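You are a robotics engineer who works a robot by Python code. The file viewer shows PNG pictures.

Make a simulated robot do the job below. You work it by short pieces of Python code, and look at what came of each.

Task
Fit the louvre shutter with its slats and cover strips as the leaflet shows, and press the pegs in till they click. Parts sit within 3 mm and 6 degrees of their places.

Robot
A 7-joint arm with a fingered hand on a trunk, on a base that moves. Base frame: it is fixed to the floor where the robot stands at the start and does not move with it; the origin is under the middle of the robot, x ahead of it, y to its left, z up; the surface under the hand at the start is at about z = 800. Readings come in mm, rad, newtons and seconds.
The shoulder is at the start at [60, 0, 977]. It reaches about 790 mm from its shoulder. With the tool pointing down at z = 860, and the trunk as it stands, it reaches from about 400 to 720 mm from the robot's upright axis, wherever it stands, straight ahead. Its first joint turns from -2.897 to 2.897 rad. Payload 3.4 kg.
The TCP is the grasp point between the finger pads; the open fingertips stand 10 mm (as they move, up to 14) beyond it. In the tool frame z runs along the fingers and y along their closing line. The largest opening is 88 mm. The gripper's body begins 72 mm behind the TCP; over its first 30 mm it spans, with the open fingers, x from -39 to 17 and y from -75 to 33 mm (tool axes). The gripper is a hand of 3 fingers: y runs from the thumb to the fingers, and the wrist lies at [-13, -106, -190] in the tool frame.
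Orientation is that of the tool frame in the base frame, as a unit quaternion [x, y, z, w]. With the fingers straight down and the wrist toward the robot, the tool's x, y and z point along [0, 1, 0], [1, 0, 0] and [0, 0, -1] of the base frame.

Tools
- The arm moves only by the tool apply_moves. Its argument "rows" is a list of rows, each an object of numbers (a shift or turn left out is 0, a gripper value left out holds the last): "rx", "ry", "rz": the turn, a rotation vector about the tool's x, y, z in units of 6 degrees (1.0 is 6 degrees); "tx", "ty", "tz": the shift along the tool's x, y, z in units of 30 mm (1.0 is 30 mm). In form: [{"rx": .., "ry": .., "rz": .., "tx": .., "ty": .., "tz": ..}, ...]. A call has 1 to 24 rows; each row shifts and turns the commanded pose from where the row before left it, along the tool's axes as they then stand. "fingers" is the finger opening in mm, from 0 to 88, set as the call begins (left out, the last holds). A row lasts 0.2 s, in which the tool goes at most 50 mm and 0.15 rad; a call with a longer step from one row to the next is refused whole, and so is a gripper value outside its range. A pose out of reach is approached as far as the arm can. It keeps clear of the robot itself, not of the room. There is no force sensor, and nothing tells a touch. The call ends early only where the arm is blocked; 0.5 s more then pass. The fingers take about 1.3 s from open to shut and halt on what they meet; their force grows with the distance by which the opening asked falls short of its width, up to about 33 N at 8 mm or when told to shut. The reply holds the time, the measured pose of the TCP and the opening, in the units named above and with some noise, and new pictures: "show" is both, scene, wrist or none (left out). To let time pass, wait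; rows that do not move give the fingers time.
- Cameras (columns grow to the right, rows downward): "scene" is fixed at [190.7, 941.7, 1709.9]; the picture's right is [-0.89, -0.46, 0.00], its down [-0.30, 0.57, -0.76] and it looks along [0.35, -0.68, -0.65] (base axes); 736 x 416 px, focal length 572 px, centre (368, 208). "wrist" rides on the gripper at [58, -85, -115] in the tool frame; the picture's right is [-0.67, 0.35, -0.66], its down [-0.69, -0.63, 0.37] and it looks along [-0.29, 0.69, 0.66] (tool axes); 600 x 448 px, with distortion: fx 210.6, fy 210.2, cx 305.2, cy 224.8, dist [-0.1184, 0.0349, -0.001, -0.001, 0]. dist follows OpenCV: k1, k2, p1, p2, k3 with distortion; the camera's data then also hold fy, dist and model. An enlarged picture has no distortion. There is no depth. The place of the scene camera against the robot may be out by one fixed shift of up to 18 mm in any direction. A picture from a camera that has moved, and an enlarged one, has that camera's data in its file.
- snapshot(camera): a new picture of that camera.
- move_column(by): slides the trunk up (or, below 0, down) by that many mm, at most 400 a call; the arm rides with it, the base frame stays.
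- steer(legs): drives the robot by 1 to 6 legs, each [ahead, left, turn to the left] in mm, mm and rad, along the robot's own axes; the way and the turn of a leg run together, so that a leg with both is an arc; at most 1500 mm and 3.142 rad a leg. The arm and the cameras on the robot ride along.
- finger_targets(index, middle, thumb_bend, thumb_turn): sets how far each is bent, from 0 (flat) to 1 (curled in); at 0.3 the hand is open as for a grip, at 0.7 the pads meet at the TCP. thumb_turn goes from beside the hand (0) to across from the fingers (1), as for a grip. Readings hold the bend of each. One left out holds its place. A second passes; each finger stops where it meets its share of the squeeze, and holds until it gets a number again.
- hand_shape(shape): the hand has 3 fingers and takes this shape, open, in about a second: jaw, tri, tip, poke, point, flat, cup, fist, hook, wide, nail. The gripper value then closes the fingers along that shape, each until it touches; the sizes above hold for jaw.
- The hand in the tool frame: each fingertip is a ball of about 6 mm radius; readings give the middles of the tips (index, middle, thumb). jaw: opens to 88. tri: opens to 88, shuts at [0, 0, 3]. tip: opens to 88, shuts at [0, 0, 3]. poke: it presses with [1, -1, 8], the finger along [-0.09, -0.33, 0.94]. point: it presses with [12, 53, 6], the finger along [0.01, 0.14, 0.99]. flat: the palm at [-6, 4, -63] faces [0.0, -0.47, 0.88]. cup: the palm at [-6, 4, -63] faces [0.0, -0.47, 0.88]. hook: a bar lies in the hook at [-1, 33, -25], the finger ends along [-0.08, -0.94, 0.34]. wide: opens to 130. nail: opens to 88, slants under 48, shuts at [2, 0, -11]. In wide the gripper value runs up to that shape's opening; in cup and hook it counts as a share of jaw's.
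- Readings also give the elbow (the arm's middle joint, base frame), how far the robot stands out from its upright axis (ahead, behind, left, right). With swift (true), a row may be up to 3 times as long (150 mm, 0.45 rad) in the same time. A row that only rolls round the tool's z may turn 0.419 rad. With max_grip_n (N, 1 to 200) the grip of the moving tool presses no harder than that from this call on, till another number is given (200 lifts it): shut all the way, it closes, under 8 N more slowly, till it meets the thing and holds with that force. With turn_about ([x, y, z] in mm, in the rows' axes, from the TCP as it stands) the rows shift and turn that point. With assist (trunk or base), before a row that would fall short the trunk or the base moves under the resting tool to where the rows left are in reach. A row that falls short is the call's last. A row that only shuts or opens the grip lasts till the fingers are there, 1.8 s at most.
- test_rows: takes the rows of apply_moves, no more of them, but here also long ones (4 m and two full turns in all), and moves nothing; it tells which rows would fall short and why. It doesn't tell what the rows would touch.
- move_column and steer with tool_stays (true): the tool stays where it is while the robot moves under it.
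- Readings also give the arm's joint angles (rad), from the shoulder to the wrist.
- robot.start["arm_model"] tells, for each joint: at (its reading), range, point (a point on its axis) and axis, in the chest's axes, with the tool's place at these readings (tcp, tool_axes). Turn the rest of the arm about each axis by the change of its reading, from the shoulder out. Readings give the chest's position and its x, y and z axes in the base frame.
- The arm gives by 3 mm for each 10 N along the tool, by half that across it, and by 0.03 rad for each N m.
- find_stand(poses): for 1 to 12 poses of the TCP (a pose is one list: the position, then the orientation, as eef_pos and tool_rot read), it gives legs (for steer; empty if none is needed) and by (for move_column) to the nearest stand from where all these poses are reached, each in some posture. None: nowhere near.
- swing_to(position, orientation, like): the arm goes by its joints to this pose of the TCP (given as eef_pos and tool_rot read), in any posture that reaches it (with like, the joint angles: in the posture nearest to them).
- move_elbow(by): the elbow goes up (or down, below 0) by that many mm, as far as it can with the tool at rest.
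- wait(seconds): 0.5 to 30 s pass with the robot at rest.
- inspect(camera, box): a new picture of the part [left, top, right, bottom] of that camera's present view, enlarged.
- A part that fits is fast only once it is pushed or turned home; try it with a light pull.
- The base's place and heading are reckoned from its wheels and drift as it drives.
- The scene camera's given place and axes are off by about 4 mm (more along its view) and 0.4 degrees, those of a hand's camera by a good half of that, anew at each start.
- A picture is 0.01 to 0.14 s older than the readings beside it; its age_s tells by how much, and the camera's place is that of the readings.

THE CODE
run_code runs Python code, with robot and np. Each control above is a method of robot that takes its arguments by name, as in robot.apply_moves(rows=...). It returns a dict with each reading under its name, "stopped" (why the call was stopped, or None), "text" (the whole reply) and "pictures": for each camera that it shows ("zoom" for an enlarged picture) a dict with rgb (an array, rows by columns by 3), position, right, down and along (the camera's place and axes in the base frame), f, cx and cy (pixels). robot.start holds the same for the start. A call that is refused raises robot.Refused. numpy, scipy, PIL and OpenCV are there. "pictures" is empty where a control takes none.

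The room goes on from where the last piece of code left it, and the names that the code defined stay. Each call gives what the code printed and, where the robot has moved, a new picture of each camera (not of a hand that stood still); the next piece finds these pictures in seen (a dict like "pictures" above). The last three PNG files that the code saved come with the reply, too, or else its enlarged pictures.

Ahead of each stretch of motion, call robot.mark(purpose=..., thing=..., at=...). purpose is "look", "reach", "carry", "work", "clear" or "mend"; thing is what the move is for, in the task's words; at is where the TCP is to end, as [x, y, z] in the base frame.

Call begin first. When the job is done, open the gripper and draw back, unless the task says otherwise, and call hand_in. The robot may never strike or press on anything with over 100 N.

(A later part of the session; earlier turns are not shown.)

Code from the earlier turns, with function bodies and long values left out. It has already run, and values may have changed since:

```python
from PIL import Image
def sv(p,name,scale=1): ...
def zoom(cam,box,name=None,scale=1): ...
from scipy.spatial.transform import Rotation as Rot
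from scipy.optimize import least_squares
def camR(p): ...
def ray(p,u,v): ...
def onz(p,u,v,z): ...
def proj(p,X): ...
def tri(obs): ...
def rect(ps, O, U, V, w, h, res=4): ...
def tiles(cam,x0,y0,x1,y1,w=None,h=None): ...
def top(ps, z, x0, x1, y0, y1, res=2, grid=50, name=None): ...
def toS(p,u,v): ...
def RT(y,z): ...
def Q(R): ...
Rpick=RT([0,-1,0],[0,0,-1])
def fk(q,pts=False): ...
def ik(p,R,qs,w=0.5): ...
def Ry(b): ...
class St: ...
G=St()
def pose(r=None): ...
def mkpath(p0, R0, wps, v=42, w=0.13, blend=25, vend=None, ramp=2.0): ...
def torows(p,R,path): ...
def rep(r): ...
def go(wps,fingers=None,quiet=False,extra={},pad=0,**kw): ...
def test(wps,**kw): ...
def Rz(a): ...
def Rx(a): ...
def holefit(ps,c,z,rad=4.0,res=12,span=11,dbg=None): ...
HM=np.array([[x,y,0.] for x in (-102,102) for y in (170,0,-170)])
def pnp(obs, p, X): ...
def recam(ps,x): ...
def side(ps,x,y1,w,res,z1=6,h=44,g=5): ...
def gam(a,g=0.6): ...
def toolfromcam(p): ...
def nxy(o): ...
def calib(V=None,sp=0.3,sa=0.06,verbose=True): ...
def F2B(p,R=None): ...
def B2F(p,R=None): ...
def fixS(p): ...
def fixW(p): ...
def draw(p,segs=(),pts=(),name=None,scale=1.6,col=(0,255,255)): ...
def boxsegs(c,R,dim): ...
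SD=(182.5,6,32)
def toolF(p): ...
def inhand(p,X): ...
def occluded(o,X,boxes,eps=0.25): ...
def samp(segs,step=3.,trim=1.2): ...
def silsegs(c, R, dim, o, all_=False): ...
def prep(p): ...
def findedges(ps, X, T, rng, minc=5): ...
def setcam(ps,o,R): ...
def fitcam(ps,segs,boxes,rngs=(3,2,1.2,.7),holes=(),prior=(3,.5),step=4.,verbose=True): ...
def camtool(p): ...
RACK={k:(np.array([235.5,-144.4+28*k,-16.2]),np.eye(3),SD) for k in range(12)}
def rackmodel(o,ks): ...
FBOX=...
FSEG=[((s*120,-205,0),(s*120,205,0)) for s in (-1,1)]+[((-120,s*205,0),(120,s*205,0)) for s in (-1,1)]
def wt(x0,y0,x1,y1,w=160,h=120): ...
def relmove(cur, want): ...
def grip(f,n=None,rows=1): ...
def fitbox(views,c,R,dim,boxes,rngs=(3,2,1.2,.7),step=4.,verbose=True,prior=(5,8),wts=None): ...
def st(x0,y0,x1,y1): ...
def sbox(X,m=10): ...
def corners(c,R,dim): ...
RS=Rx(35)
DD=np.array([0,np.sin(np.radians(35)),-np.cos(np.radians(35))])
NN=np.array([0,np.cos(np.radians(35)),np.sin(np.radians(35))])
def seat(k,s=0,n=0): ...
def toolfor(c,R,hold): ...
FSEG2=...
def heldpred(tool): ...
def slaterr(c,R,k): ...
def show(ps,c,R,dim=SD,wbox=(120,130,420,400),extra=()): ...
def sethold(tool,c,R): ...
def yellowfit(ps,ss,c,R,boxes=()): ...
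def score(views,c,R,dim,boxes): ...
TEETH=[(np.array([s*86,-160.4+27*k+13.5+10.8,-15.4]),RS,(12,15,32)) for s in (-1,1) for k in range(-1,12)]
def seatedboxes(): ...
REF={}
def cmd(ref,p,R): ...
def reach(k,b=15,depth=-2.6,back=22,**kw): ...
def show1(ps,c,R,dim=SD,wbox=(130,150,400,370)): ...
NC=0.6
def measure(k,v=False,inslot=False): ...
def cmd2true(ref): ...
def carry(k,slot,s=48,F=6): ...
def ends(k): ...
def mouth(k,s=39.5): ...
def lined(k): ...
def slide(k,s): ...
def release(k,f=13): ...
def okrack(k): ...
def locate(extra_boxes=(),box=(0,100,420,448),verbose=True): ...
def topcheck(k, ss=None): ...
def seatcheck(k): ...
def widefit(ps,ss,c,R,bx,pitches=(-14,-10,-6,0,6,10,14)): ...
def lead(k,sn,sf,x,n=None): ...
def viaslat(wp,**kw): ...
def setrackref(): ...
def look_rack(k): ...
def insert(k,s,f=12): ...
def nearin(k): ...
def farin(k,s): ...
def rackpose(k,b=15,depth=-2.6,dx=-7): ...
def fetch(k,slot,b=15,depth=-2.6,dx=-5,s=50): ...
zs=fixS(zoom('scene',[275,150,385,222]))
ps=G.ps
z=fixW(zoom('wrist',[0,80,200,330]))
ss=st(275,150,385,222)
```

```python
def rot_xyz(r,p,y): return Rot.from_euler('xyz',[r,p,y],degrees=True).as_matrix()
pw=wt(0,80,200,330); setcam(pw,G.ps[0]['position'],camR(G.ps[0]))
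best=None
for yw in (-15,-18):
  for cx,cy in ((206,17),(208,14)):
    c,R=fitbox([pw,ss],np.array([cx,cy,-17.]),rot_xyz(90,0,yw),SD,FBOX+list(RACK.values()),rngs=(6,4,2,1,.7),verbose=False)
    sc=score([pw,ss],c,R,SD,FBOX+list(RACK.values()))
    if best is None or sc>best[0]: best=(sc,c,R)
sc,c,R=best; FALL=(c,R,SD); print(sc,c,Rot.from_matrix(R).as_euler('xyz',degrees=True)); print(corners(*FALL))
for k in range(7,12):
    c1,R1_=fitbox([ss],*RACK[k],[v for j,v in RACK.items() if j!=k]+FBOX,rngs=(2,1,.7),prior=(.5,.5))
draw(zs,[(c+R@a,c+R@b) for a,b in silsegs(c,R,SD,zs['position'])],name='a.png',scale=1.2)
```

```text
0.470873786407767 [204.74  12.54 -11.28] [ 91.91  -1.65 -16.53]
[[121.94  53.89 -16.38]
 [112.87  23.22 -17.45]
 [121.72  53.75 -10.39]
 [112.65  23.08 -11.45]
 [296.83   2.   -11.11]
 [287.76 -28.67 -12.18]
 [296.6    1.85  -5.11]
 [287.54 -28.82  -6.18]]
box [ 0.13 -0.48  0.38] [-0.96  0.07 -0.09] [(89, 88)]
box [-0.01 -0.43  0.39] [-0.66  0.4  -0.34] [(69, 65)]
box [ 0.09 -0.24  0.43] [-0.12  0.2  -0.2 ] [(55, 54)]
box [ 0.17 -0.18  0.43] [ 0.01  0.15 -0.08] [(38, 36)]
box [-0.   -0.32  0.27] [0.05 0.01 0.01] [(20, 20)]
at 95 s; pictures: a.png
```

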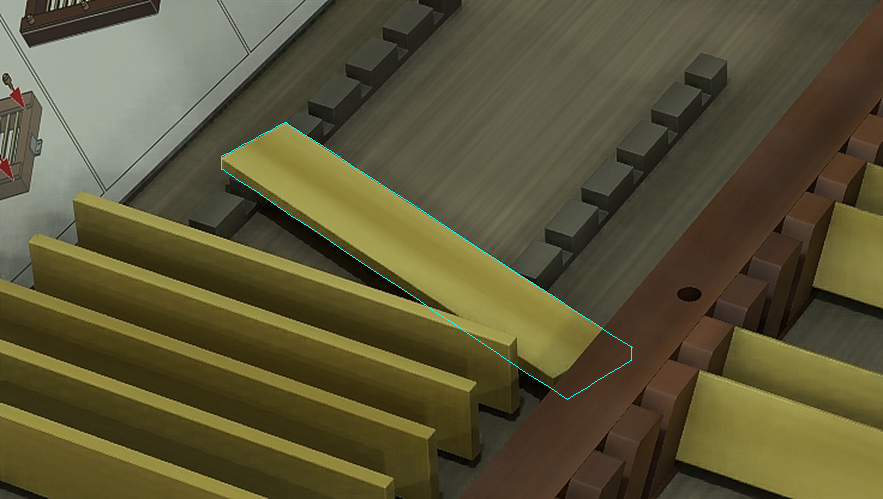

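```python
zw=z
def P(p,u,v,s): return (p,(u+.5)/s-.5,(v+.5)/s-.5)
print('comb tooth',tri([P(zs,681,289,1.5),P(zw,299,199,1.5)]))
print('slat corner',tri([P(zs,690,473,1.5),P(zw,235,476,1.5)]))
res=[]
for zz in (-17,-20,-23):
  for yw in (-16,-18):
    a=onz(zs,(279+.5)/1.5,(196+.5)/1.5,zz+3); b=onz(zs,(358+.5)/1.5,(155+.5)/1.5,zz+3); R=rot_xyz(90,0,yw); c0=(a+b)/2-R[:,0]*91.25-[0,0,3]
    c,R=fitbox([pw,ss],c0,R,SD,FBOX+list(RACK.values()),rngs=(3,2,1,.7),verbose=False)
    res.append((score([pw,ss],c,R,SD,FBOX+list(RACK.values())),c,R)); print(zz,yw,res[-1][:2])
sc,c,R=max(res,key=lambda t:t[0]); FALL=(c,R,SD); print(sc,c,Rot.from_matrix(R).as_euler('xyz',degrees=True)); print(corners(*FALL))
A=draw(zs,[(c+R@a,c+R@b) for a,b in silsegs(c,R,SD,zs['position'])],scale=1.0);B=draw(zw,[(c+R@a,c+R@b) for a,b in silsegs(c,R,SD,zw['position'])],scale=.93)
I=Image.new('RGB',(A.width+B.width,416)); I.paste(A,(0,0)); I.paste(B,(A.width,0)); I.save('a.png')
```

```text
comb tooth (array([180.76, -35.87, -25.01]), [np.float64(0.261976595203277), np.float64(0.2619765952031853)])
slat corner (array([133.15,  44.52, -17.76]), [np.float64(0.12705826336643636), np.float64(0.12705826336641488)])
-17 -16 (np.float64(0.5707547169811321), array([211.57,   3.92, -18.73]))
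-17 -18 (np.float64(0.6146788990825688), array([212.62,   4.11, -18.16]))
-20 -16 (np.float64(0.5071090047393365), array([212.59,   1.92, -20.7 ]))
-20 -18 (np.float64(0.7181818181818181), array([214.13,   2.09, -19.99]))
-23 -16 (np.float64(0.537117903930131), array([217.79,  -5.98, -25.25]))
-23 -18 (np.float64(0.5818181818181818), array([215.47,  -0.09, -21.96]))
0.7181818181818181 [214.13   2.09 -19.99] [ 90.37  -0.05 -17.82]
[[132.16  45.26 -22.97]
 [122.37  14.79 -23.17]
 [132.14  45.22 -16.97]
 [122.35  14.76 -17.17]
 [305.9  -10.58 -22.8 ]
 [296.11 -41.04 -23.01]
 [305.89 -10.62 -16.8 ]
 [296.1  -41.08 -17.01]]
at 95 s; pictures: a.png
```

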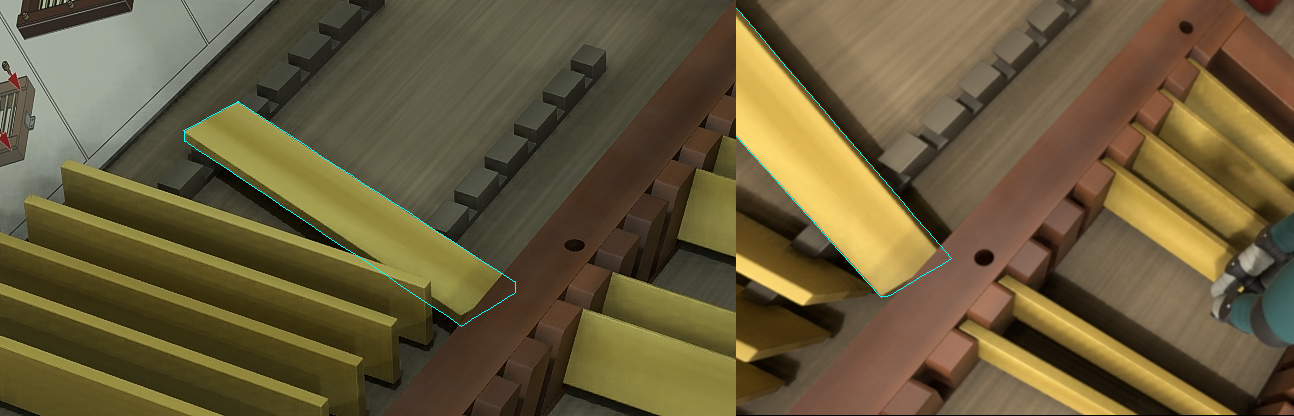

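```python
def lift(k,F=7):
    robot.mark(purpose='reach',thing='slat',at=G.cp.tolist())
    grip(0,F,rows=2); G.open=0
    tp,tR=G.tool; c,R,_=RACK.pop(k); G.h0=(tR.T@(c-tp),tR.T@R); G.hold=G.h0
    t=G.cp+[0,0,58]; robot.mark(purpose='carry',thing='slat',at=t.tolist())
    go([(G.cp+[0,0,13],G.cR,7),(t,G.cR,20)],blend=1,ramp=1.5,quiet=True)
    tool=cmd2true('rack'); c,R=heldpred(tool); ps=wt(40,130,440,448)
    ks=[j for j in RACK if j<=k+4]; fitcam(ps,rackmodel(ps[0]['position'],ks)+FSEG,list(RACK.values())+FBOX+[(c,R,(195,20,45))],verbose=False)
    tool=camtool(ps[0]); c,R=heldpred(tool); ss=st(*sbox(corners(c,R,(190,10,60)),8))
    sc,c,R=widefit(ps,ss,c,R,list(RACK.values()),pitches=(0,-5,5)); print('lifted score %.2f'%sc,end=' '); sethold(tool,c,R); G.sc=sc; G.ps=ps; G.c=c; G.R=R; G.tool=tool
    G.dnew=(G.hold[0]-G.h0[0],G.hold[1]@G.h0[1].T); print('settling',G.dnew[0],np.degrees(Rot.from_matrix(G.dnew[1]).as_rotvec()),'lowest',corners(c,R,SD)[:,2].min())
    return sc>.6 and corners(c,R,SD)[:,2].min()>12 and G.hold[0][2]<17
def over(slot,s=49):
    pre=cmd('frame',*toolfor(seat(slot,s,NC-.5),RS,G.hold)); hi=cmd('frame',*toolfor(seat(slot,s+16,NC),RS,G.hold))
    robot.mark(purpose='carry',thing='slat',at=pre[0].tolist())
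    go([(*hi,36),(*pre,10)],blend=8,pad=1,w=0.11,quiet=True); measure(slot)
def fetch(k,slot,b=15,depth=-3,dx=-4,s=49,back=22):
    setrackref(); reach(k,b,depth,dx=dx,back=back)
    p,R=rackpose(k,b,depth,dx); e=p-G.tool[0]; G.sc=0
    if abs(e[1])>1.2 or abs(e[2])>1.0:
        if abs(e).max()>4: print('off too far'); return False
        t=relmove(G.tool,(p,G.tool[1])); go([t],v=3,ramp=1,quiet=True); look_rack(k)
    if not lift(k): show1(G.ps,G.c,G.R); return False
    over(slot,s); show1(G.ps,G.c,G.R); return G.sc>.8
def cmd2true(ref):
    cp,cR,tp,tR=REF[ref]; return tp+G.RF.T@(G.cp-cp),G.RF.T@G.cR@cR.T@G.RF@tR
# the frame reference from the last (empty) stop is still good: it was taken from the frame, not the slat
if fetch(7,5,b=9,depth=-3,back=4): ok=insert(5,16)
```

```text
11 rows t 98.1 stop None pos [813.   34.3 832.2] err [1.52 2.7  0.18] rot err(deg) [-0.08  0.1   0.03] w 13.1 q [-0.36  1.16  0.62  0.75 -1.22  1.62  2.24]
tool rel. slat [-3.44  0.43 -1.6 ] [-1.97 -9.08 -2.14] offset [2.24 0.68 0.08]
tool rel. slat [-4.83 -0.59 -4.17] [-1.92 -9.   -2.14] offset [ 1.41  0.8  -1.09]
t 100.6 stop None pos [810.3  32.3 830.4] err [-0.62  1.82 -0.22] rot err(deg) [-0.08  0.1   0.03] w 0.0 q [-0.35  1.15  0.62  0.78 -1.22  1.61  2.26]
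tips [[4.5, 6.2, 4.3], [-9.9, 7.2, 4.8], [-0.6, -7.9, 2.8]] [0.69, 0.69, 0.7, 1.0]
lifted score 0.82 hold [ 2.84 -0.5  11.28] [ 3.77 -6.55  0.16]
settling [-0.01  0.65 -1.32] [1.65 0.48 2.61] lowest 26.089955428808235
score 0.94 holes 2 slot 5 x -0.02 n 0.45 s 48.36 roll,pitch,yaw [-1.31  0.1  -1.77] lead ends (x,n,s): [array([-91.01,   2.89,  48.5 ]), array([90.9 , -2.73, 48.23])]
hold [ 3.33 -0.43 11.53] [ 2.7  -6.62 -1.63]
score 0.93 holes 2 slot 5 x -0.78 n -1.42 s 34.59 roll,pitch,yaw [ 0.05 -2.67 -1.06] lead ends (x,n,s): [array([-90.92,   0.26,  30.36]), array([90.85, -3.09, 38.85])]
hold [ 3.33 -0.39 11.52] [ 2.97 -6.37 -2.46]
at 107 s; pictures: scene, wrist, a.png
```

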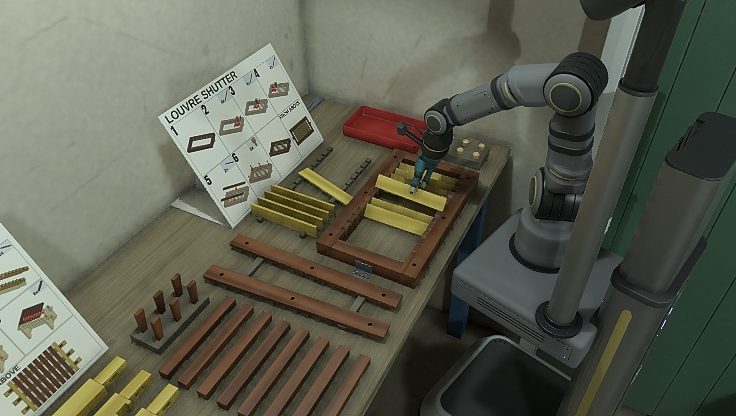

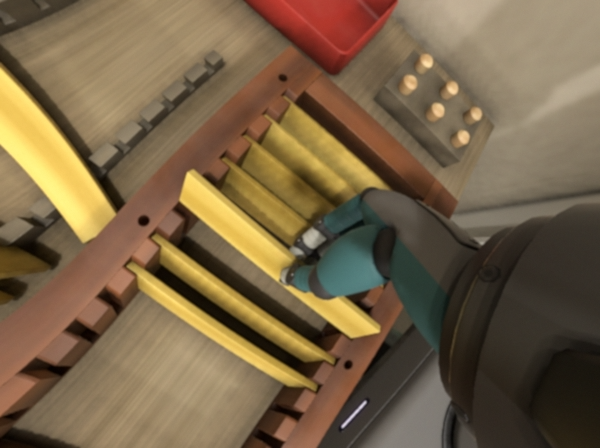

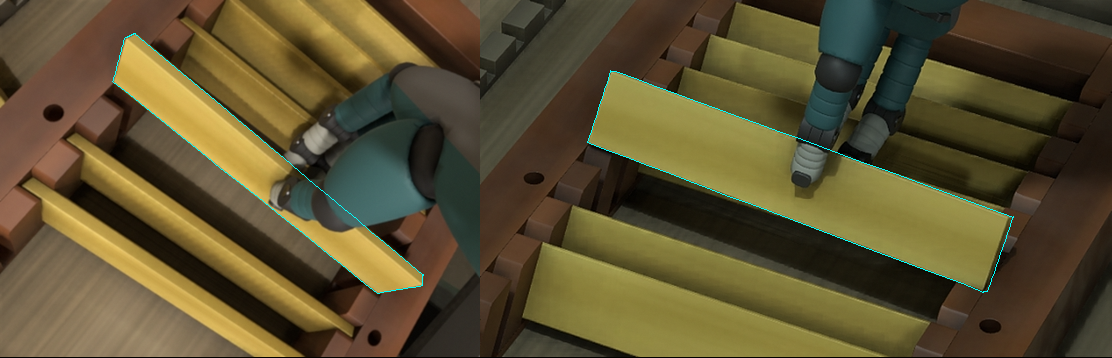

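```python
if farin(5,17): release(5,12)
else: show1(G.ps,G.c,G.R)
```

```text
score 0.29 holes 2 slot 5 x 1.07 n 0.56 s 18.00 roll,pitch,yaw [-0.59  2.21 -0.31] lead ends (x,n,s): [array([-90.48,   0.91,  21.52]), array([91.38, -0.12, 14.5 ])]
hold [ 4.26 -0.16 12.73] [ 2.01 -3.43 -2.82]
at 108 s; pictures: scene, wrist, a.png
```

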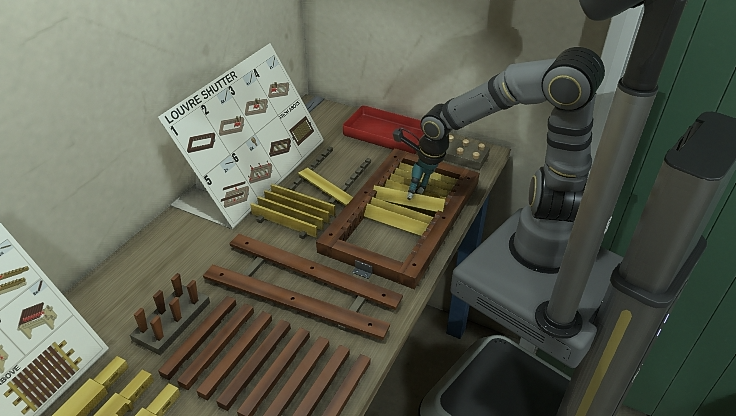

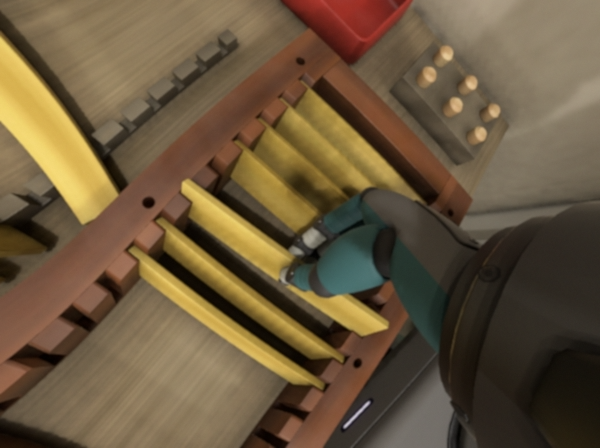

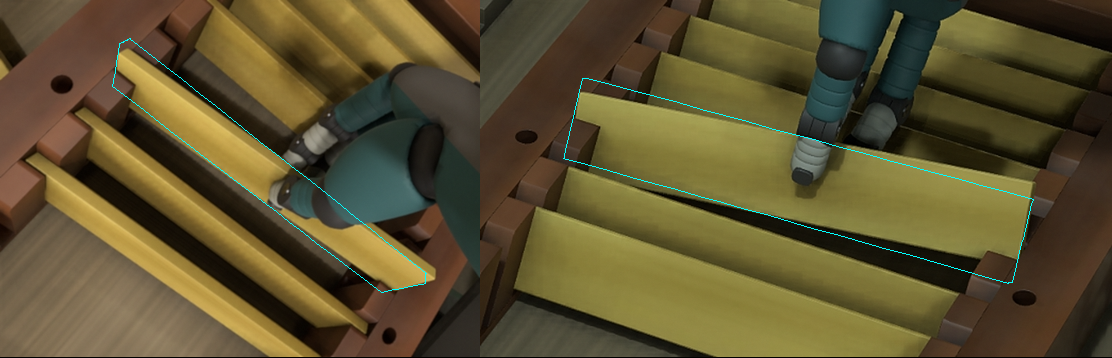

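```python
def remeasure(k,s=20):
    ss=st(*sbox(corners(seat(k,s),RS,(190,6,70)),10))
    sc,G.c,G.R=widefit(G.ps,ss,seat(k,s,.6),RS,FBOX+TEETH+seatedboxes()); G.sc=sc; print('score %.2f'%sc,end=' '); slaterr(G.c,G.R,k); sethold(G.tool,G.c,G.R)
remeasure(5); print(G.r['fingertips']); show1(G.ps,G.c,G.R)
zoom('wrist',[335,290,405,350],'b.png')
```

```text
score 0.86 slot 5 x 1.17 n 0.85 s 18.57 roll,pitch,yaw [-0.59  6.09 -0.12] lead ends (x,n,s): [array([-91.01,   0.92,  28.32]), array([89.96,  0.45,  9.01])]
hold [ 4.47 -0.42 12.17] [ 2.09  0.44 -2.54]
[[4.5, 5.9, 3.0], [-10.7, 6.2, 4.3], [-0.6, -7.9, 2.8]]
at 108 s; pictures: a.png, b.png
```

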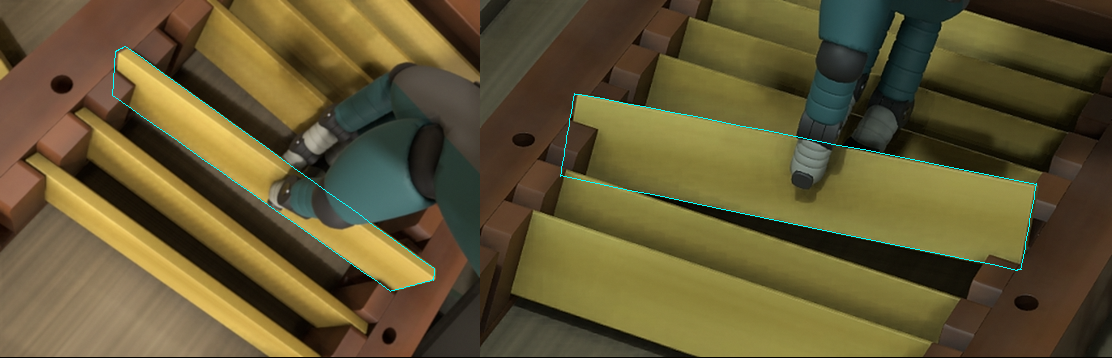

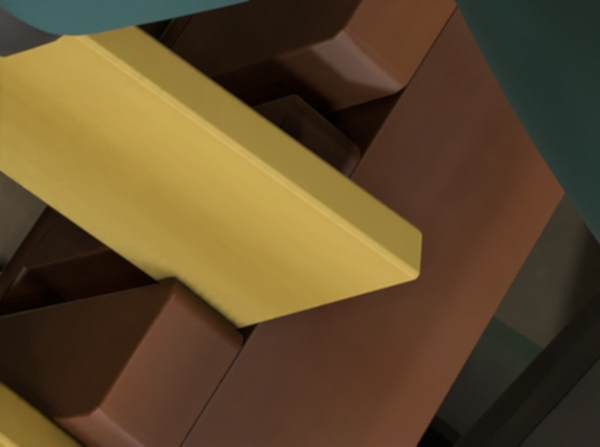

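```python
viaslat([(lead(5,26.5,25,0,.4),3)],purpose='mend',pad=1,w=0.025); measure(5,inslot=True)
if G.sc<.7: remeasure(5,25)
show1(G.ps,G.c,G.R)
```

```text
score 0.90 holes 2 slot 5 x -0.33 n 0.02 s 23.69 roll,pitch,yaw [0.83 2.69 0.02] lead ends (x,n,s): [array([-91.98,   0.19,  27.98]), array([89.82,  0.31, 19.43])]
hold [ 3.5  -0.43 12.59] [ 3.35  2.8  -2.6 ]
at 110 s; pictures: scene, wrist, a.png
```

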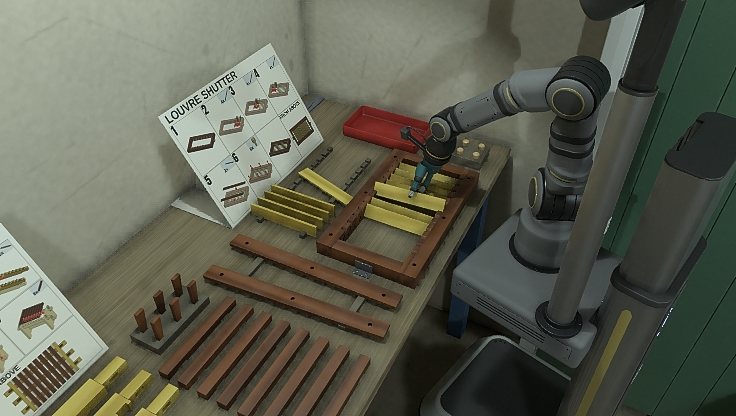

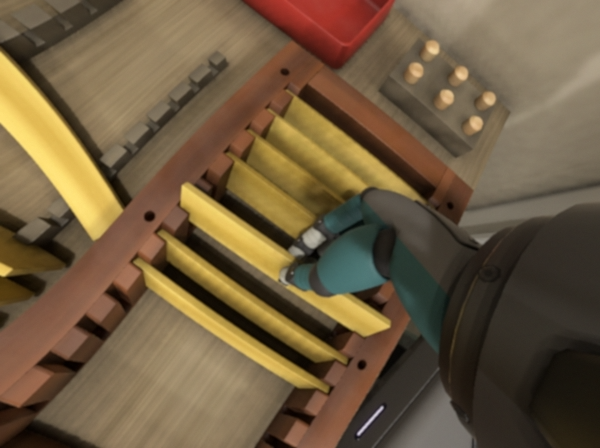

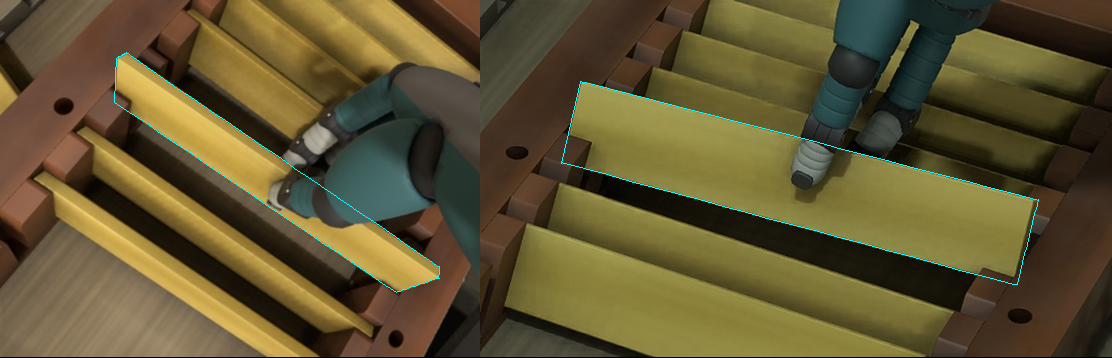

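```python
viaslat([(lead(5,26.5,21,-.1,.4),1.5),(lead(5,18.5,19,0.1,.4),3)],purpose='mend',w=0.025); measure(5,inslot=True)
if G.sc<.7: remeasure(5,20)
e=ends(5)
if G.sc>.7 and abs(e[0,2]-e[1,2])<5: release(5,12)
else: show1(G.ps,G.c,G.R)
```

```text
score 0.85 holes 1 slot 5 x 1.09 n 0.58 s 19.48 roll,pitch,yaw [-0.76  5.24 -0.38] lead ends (x,n,s): [array([-90.99,   1.02,  27.85]), array([90.25, -0.28, 11.25])]
hold [ 4.41 -0.73 13.07] [ 2.56  7.84 -2.68]
at 111 s; pictures: scene, wrist, a.png
```

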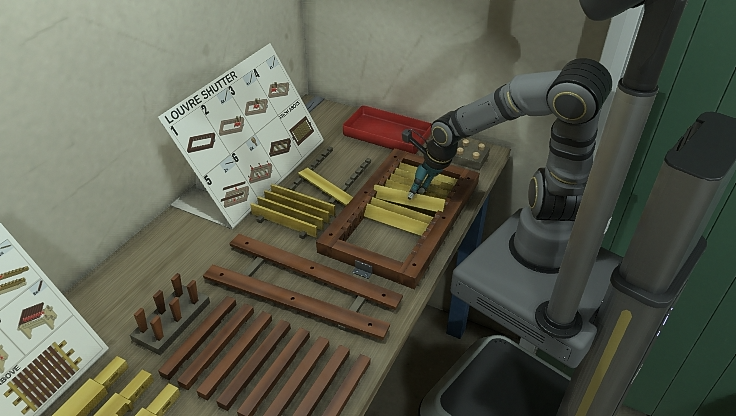

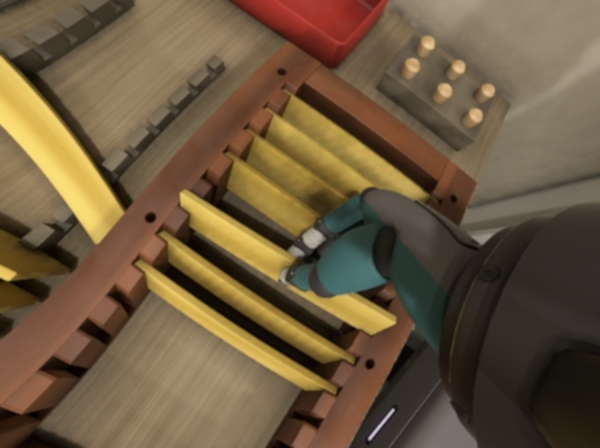

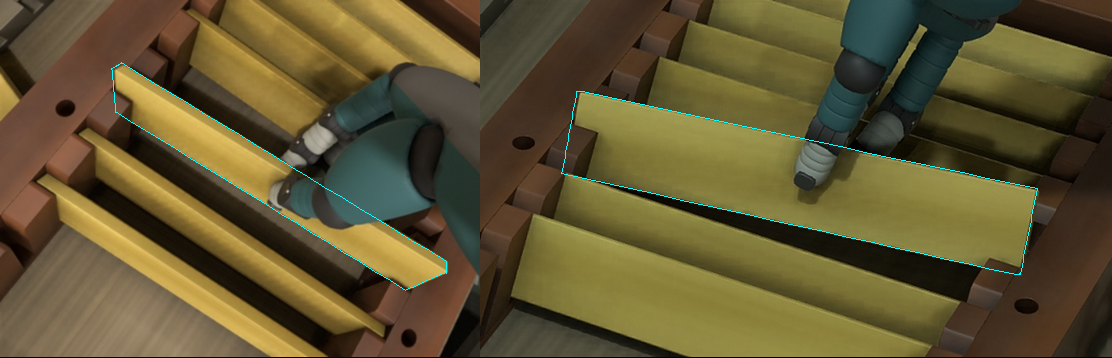

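```python
def lead(k,sn,sf,x,n=None,nf=None):
    n=NC if n is None else n; nf=n if nf is None else nf
    th=-np.degrees(np.arcsin((sf-sn)/182)); R=RS@Rz(np.degrees((nf-n)/182))@Rot.from_euler('y',th,degrees=True).as_matrix()
    L=seat(k,(sn+sf)/2,(n+nf)/2)+DD*16+[x,0,0]; return L+R@[0,0,16],R
viaslat([(lead(5,28.5,19,-.3,-.9,.3),2),(lead(5,24,19,-.3,-.9,.3),2)],purpose='mend',w=0.02,pad=1); measure(5,inslot=True)
if G.sc<.7: remeasure(5,20)
show1(G.ps,G.c,G.R)
```

```text
score 0.88 holes 0 slot 5 x 1.25 n -3.63 s 20.77 roll,pitch,yaw [1.2  4.06 0.02] lead ends (x,n,s): [array([-90.66,  -3.39,  27.25]), array([90.88, -3.21, 14.37])]
hold [ 4.82 -0.05 13.76] [ 3.63 10.7  -3.69]
at 112 s; pictures: scene, wrist, a.png
```

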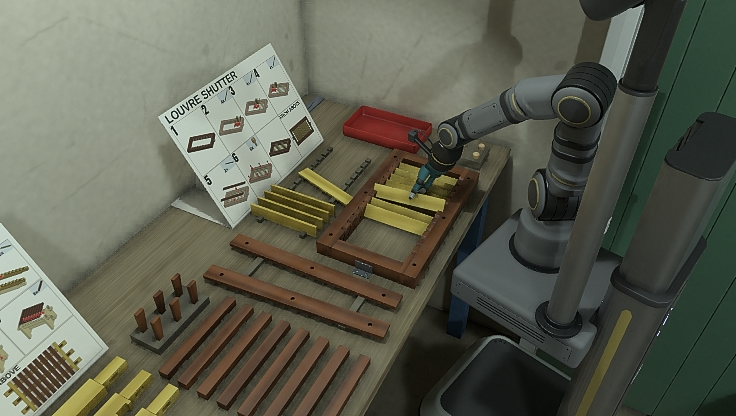

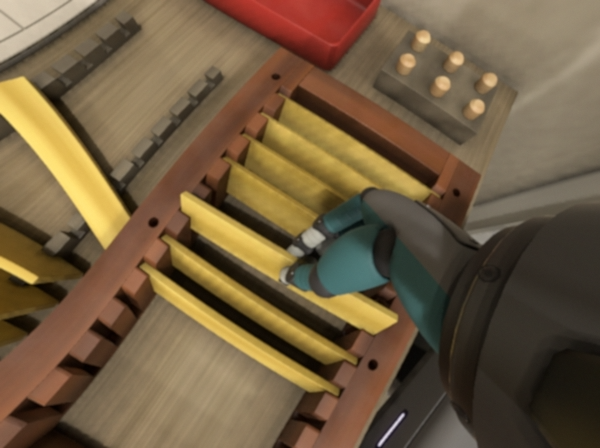

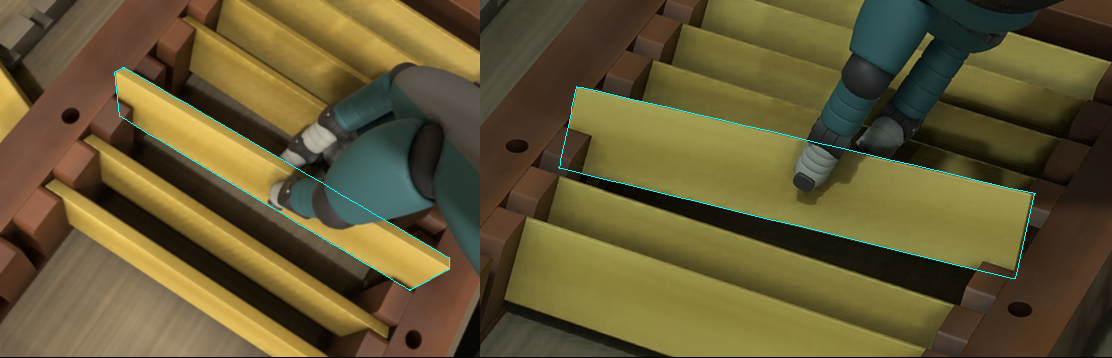

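```python
def locate(extra_boxes=(),box=(0,40,470,448),verbose=True):
    ps=wt(*box); bx=list(extra_boxes)+list(RACK.values()); hs=[]
    for h in HM:
        if inhand(ps[0],h+np.array([[3,0,0],[-3,0,0],[0,3,0],[0,-3,0.]])).any(): continue
        o=holefit(ps,h,0,span=10)
        if o and o['rms']<.15 and 3.8<o['r']<4.7 and np.linalg.norm(o['X']-h)<5: hs.append((h,nxy(o)))
    if hs:
        o0=np.array(ps[0]['position']);Rc=camR(ps[0])
        def f(x):
            R=Rot.from_rotvec(x[3:]).as_matrix()@Rc; out=[x[:3]/2*.1,x[3:]/np.radians(.3)*.1]
            for X,xy in hs: c=(X-o0-x[:3])@R; out.append((c[:2]/c[2]-xy)*c[2])
            return np.concatenate(out)
        x=least_squares(f,np.zeros(6),x_scale=[1,1,1,.005,.005,.005]).x; setcam(ps,o0+x[:3],Rot.from_rotvec(x[3:]).as_matrix()@Rc)
        if verbose: print('by holes',x[:3],np.degrees(x[3:]))
    fitcam(ps,FSEG2,bx,rngs=(1.5,.7) if len(hs)>1 else (3,1.5,.7),holes=hs,verbose=verbose)
    return ps,hs
G.hold=(np.array([4.4,-.7,13.1]),G.hold[1]); REF['frame']=(G.cp.copy(),G.cR.copy())+B2F(*pose())
measure(5,v=True,inslot=True); print(G.tool[0],B2F(pose()[0]),B2F(G.cp)); rep(G.r); print(G.r['fingertips'],[G.tool[0]+G.tool[1]@t for t in G.r['fingertips']])
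show(G.ps,G.c,G.R,extra=FSEG2)
z=fixS(zoom('scene',[425,190,460,222])); draw(z,name='c.png',scale=1.2)
```

```text
by holes [-0.59 -0.12  0.51] [-0.03  0.02 -0.07]
cam [0.03 0.08 0.04] [-0.03  0.01 -0.01] n 273 inl 253 med 0.09 holes [-0.02 -0.05 -0.11  0.04 -0.04  0.02 -0.02  0.09]
score 0.90 holes 4 slot 5 x 0.04 n 0.08 s 21.11 roll,pitch,yaw [1.17 4.05 0.05] lead ends (x,n,s): [array([-91.86,   0.26,  27.57]), array([89.68,  0.54, 14.73])]
hold [ 4.33 -0.14 13.33] [ 3.62 10.12 -3.27]
[ -8.79 -33.01  10.76] [ -8.71 -31.09  10.1 ] [ -9.78 -32.54   8.91]
t 112.3 stop None pos [572.7 -50.1 843.8] err [1.08 1.44 1.19] rot err(deg) [-0.   -0.07  0.19] w 0.0 q [ 0.81 -0.28  0.94  2.51  0.36  0.48  1.33]
[[7.0, 6.9, 4.4], [-9.2, 6.1, 4.6], [-0.6, -7.9, 2.8]] [array([ -0.3 , -37.6 ,   5.98]), array([-15.36, -34.39,   0.86]), array([ -8.78, -24.82,  12.63])]
at 112 s; pictures: a.png, b.png, c.png
```

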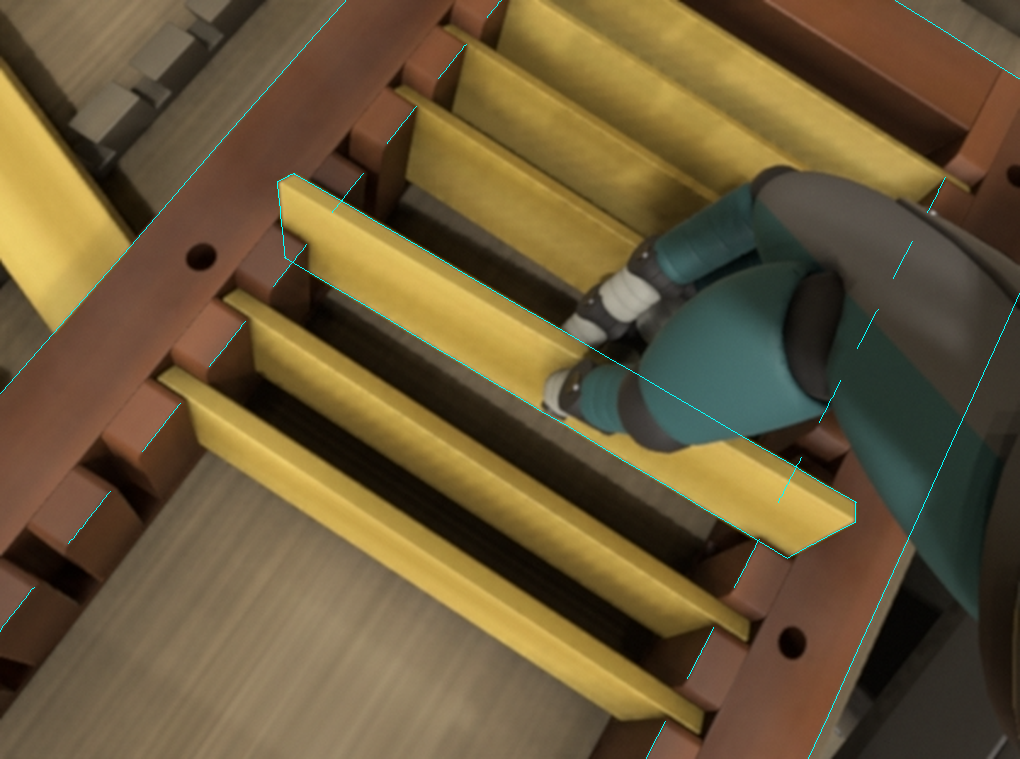

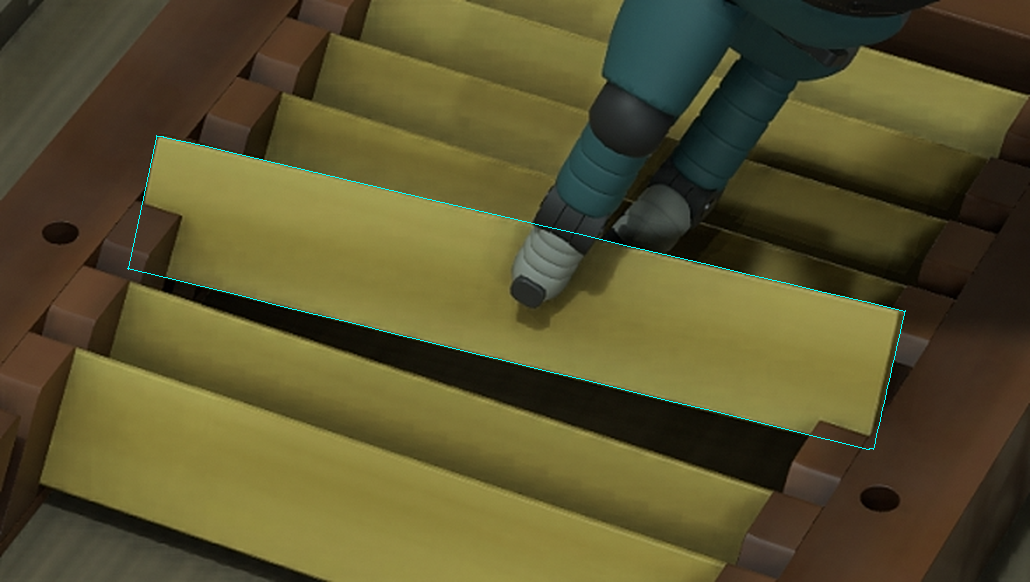

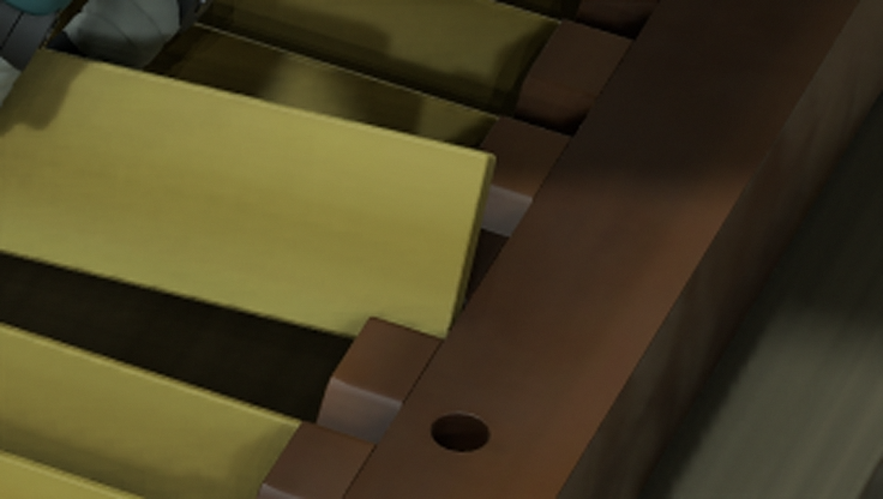

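```python
t=relmove(G.tool,(G.tool[0]-DD*6.0+[-1.0,0,0]+NN*.4,G.tool[1]))
robot.mark(purpose='mend',thing='slat',at=t[0].tolist())
go([t],v=3,ramp=1,pad=1,quiet=True); measure(5,inslot=True)
if G.sc<.7: remeasure(5,27)
e=ends(5)
if G.sc>.7 and abs(e[0,2]-e[1,2])<4 and e[:,2].max()<28.8: release(5,12)
else: show1(G.ps,G.c,G.R)
```

```text
score 0.90 holes 4 slot 5 x -0.60 n -0.14 s 25.88 roll,pitch,yaw [ 1.72  1.05 -0.05] lead ends (x,n,s): [array([-91.88,   0.38,  27.56]), array([90.09,  0.29, 24.21])]
hold [ 4.74 -0.06 13.21] [ 4.11  7.14 -3.41]
t 114.8 stop None pos [571.7 -54.  848. ] err [1.09 0.66 0.24] rot err(deg) [0.   0.04 0.23] w 12.7 q [ 0.79 -0.29  0.91  2.51  0.38  0.5   1.31]
tips [[5.7, 11.2, 4.2], [-8.6, 11.7, 3.4], [0.1, -12.7, 2.1]] [0.64, 0.65, 0.64, 1.0]
at 115 s; pictures: scene, wrist, a.png
```

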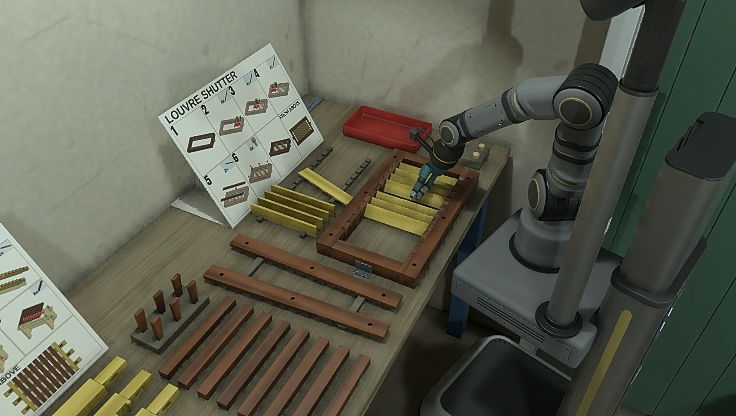

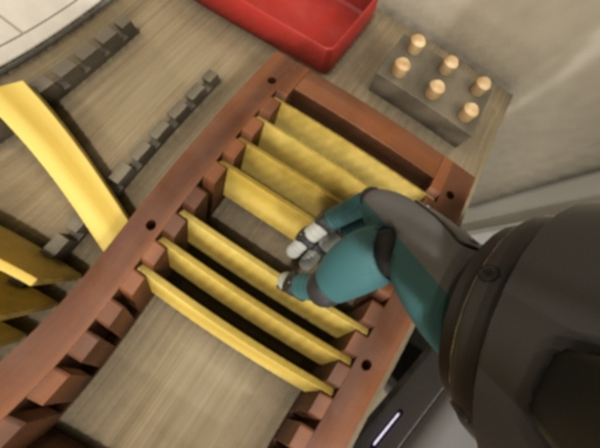

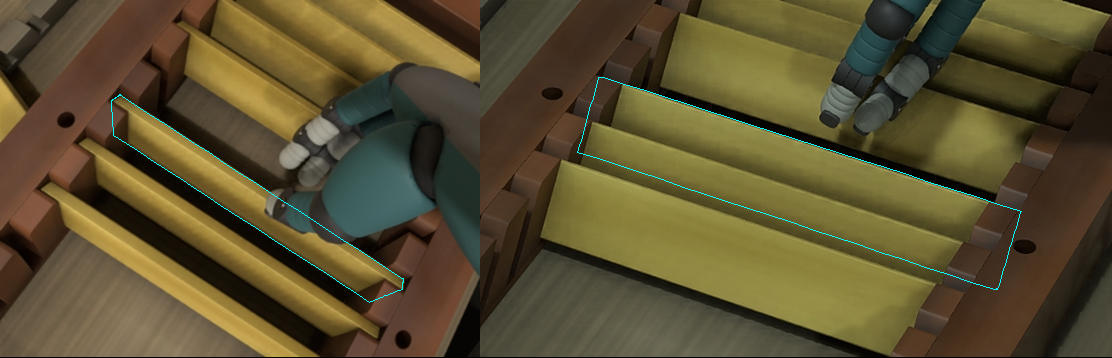

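```python
def nearin(k,s=26):
    viaslat([(lead(k,38.5,46,1.5,.1),6),(lead(k,s+.7,40,1.7,0.0),4),(lead(k,s,39.5,-.3,.2),2.5)],pad=1); measure(k,inslot=True)
    if G.sc<.7: remeasure(k,33)
    e=ends(k); return G.sc>.75 and e[0,2]<s+3.5 and -1.6<e[0,1]<1.0 and abs(e[1,1])<4 and e[1,0]<1.5 and e[1,2]<47
def farin(k,s=26):
    e=ends(k); sn=e[0,2]; x0=max(min(e[:,0].mean()-0.1,-0.3),-.7); sn2=max(min(sn,s+.5),s-1.5)
    viaslat([(lead(k,sn,min(38,e[1,2]),x0,.3,0),2.5),(lead(k,sn2,sn2+.5,-.4,.3,.1),3.5)]); measure(k,inslot=True)
    if G.sc<.7: remeasure(k,27)
    e=ends(k); return G.sc>.7 and abs(e[:,1]).max()<1.3 and abs(e[0,2]-e[1,2])<5.5 and e[:,2].max()<28.8
def insert(k,s=26,f=12):
    if nearin(k,s) and farin(k,s): release(k,f); return True
    show1(G.ps,G.c,G.R); return False
if fetch(8,4,b=9,depth=-2.6,dx=-5,back=12): ok=insert(4,26)
```

```text
12 rows t 118.1 stop None pos [810.9  60.3 832.1] err [0.22 1.44 0.11] rot err(deg) [0.02 0.19 0.08] w 13.1 q [ 2.22 -1.28  2.21  0.64  0.2   1.48  1.9 ]
tool rel. slat [-5.64 -0.55 -2.  ] [-1.37 -8.65 -2.21] offset [ 0.93  0.45 -0.27]
t 119.5 stop None pos [810.6  59.8 832. ] err [-0.08  0.94  0.01] rot err(deg) [0.02 0.07 0.08] w 1.8 q [ 2.22 -1.28  2.21  0.65  0.2   1.47  1.9 ]
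tips [[5.5, 6.4, 4.0], [-8.4, 6.7, 3.5], [-0.3, -7.8, 1.4]] [0.69, 0.69, 0.69, 1.0]
lifted score 0.83 hold [ 3.46 -1.29 13.67] [ 2.21 -5.81  4.89]
settling [ 0.06 -0.22 -1.19] [ 1.62 -0.53 -2.25] lowest 26.162264919465347
score 0.95 holes 3 slot 4 x -1.78 n -0.52 s 49.62 roll,pitch,yaw [-1.09 -0.43  0.91] lead ends (x,n,s): [array([-92.64,  -2.27,  48.96]), array([89.33,  0.64, 50.29])]
hold [ 4.03 -1.36 13.5 ] [ 1.37 -6.34  5.85]
score 0.94 holes 3 slot 4 x -0.40 n 0.61 s 32.89 roll,pitch,yaw [ 0.94 -1.16 -0.52] lead ends (x,n,s): [array([-91.06,   1.71,  31.07]), array([90.9 ,  0.03, 34.73])]
hold [ 3.69 -1.56 13.61] [ 2.11 -3.22  5.3 ]
at 126 s; pictures: scene, wrist, a.png
```

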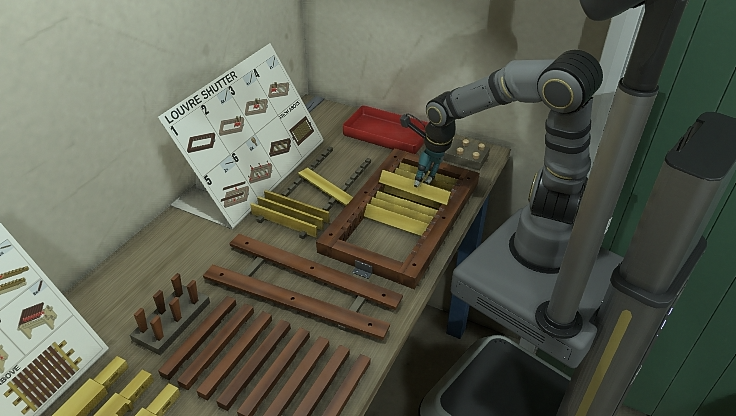

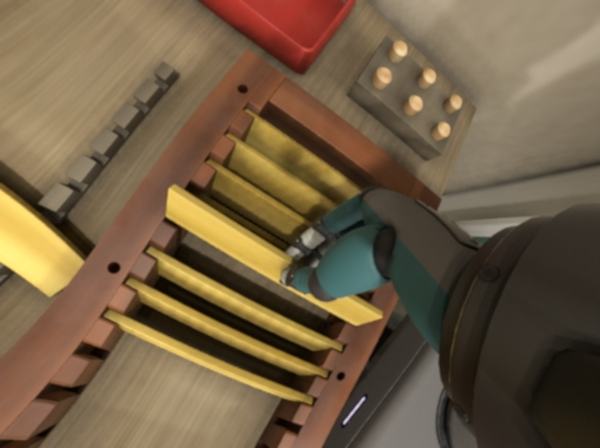

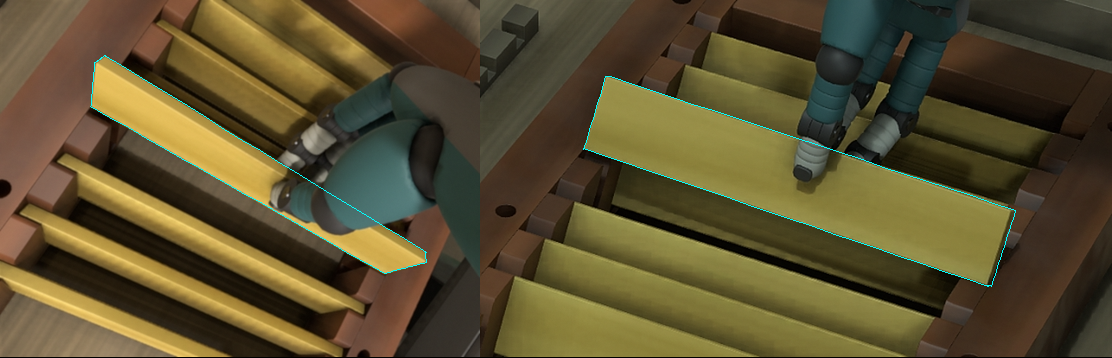

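```python
viaslat([(lead(4,31.5,34,-.1,-.5,0),1.5),(lead(4,26,27,-.1,-.3,0),3)],purpose='carry'); measure(4,inslot=True)
if G.sc<.7: remeasure(4,27)
e=ends(4); print(G.r['joint angles'])
if G.sc>.7 and abs(e[:,1]).max()<1.3 and abs(e[0,2]-e[1,2])<5.5 and e[:,2].max()<28.8: release(4,12)
else: show1(G.ps,G.c,G.R)
```

```text
score 0.52 holes 3 slot 4 x 1.59 n -0.27 s 26.98 roll,pitch,yaw [ 0.67 -4.24 -0.62] lead ends (x,n,s): [array([-87.98,   0.94,  20.3 ]), array([93.52, -1.12, 33.74])]
hold [ 5.43 -1.23 12.94] [ 2.79 -6.7   4.73]
score 0.93 slot 4 x 0.80 n 0.17 s 26.54 roll,pitch,yaw [-0.64 -6.25  0.03] lead ends (x,n,s): [array([-87.91,  -0.11,  16.73]), array([93.01,  0.09, 36.54])]
hold [ 4.54 -1.61 13.17] [ 1.57 -8.78  5.31]
[1.271, -0.119, 1.321, 2.302, 0.075, 0.74, 1.522]
at 127 s; pictures: scene, wrist, a.png
```

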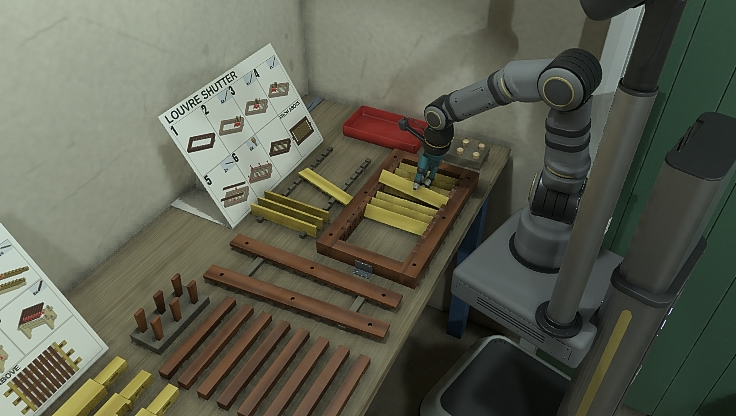

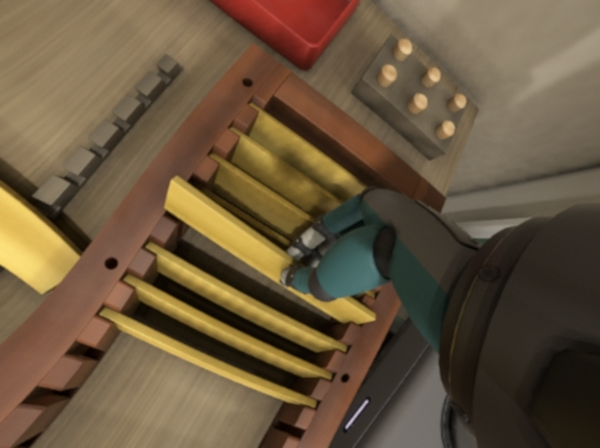

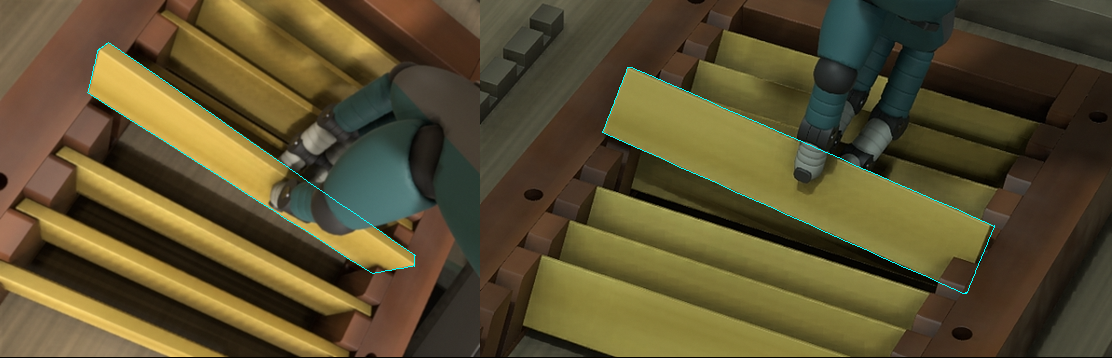

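```python
viaslat([(lead(4,25,39,-0.4,.2),4)],purpose='mend',pad=1); measure(4,inslot=True)
if G.sc<.7: remeasure(4,31)
e=ends(4)
if G.sc>.7 and e[1,0]<0.4 and farin(4,26): release(4,12)
else: show1(G.ps,G.c,G.R)
```

```text
score 0.95 holes 3 slot 4 x -1.59 n -0.38 s 31.54 roll,pitch,yaw [-0.68 -4.02 -0.36] lead ends (x,n,s): [array([-91.25,  -0.04,  25.21]), array([90.3 , -1.11, 37.96])]
hold [ 4.68 -1.45 13.36] [ 1.06 -8.32  4.83]
score 0.91 holes 3 slot 4 x -0.82 n 0.19 s 25.33 roll,pitch,yaw [-0.02  0.84  0.  ] lead ends (x,n,s): [array([-92.04,   0.18,  26.66]), array([89.94,  0.18, 24.  ])]
hold [ 4.7  -1.47 13.4 ] [ 0.83 -7.68  4.89]
t 130.5 stop None pos [574.4 -80.8 850.1] err [-0.04  1.66  0.68] rot err(deg) [-0.03  0.07  0.08] w 9.5 q [ 1.23  0.13  1.34  2.22 -0.25  0.85  1.71]
tips [[5.8, 10.2, 2.8], [-9.9, 11.8, 2.7], [-0.2, -12.3, 3.3]] [0.65, 0.65, 0.67, 1.0]
at 131 s; pictures: scene, wrist, a.png
```

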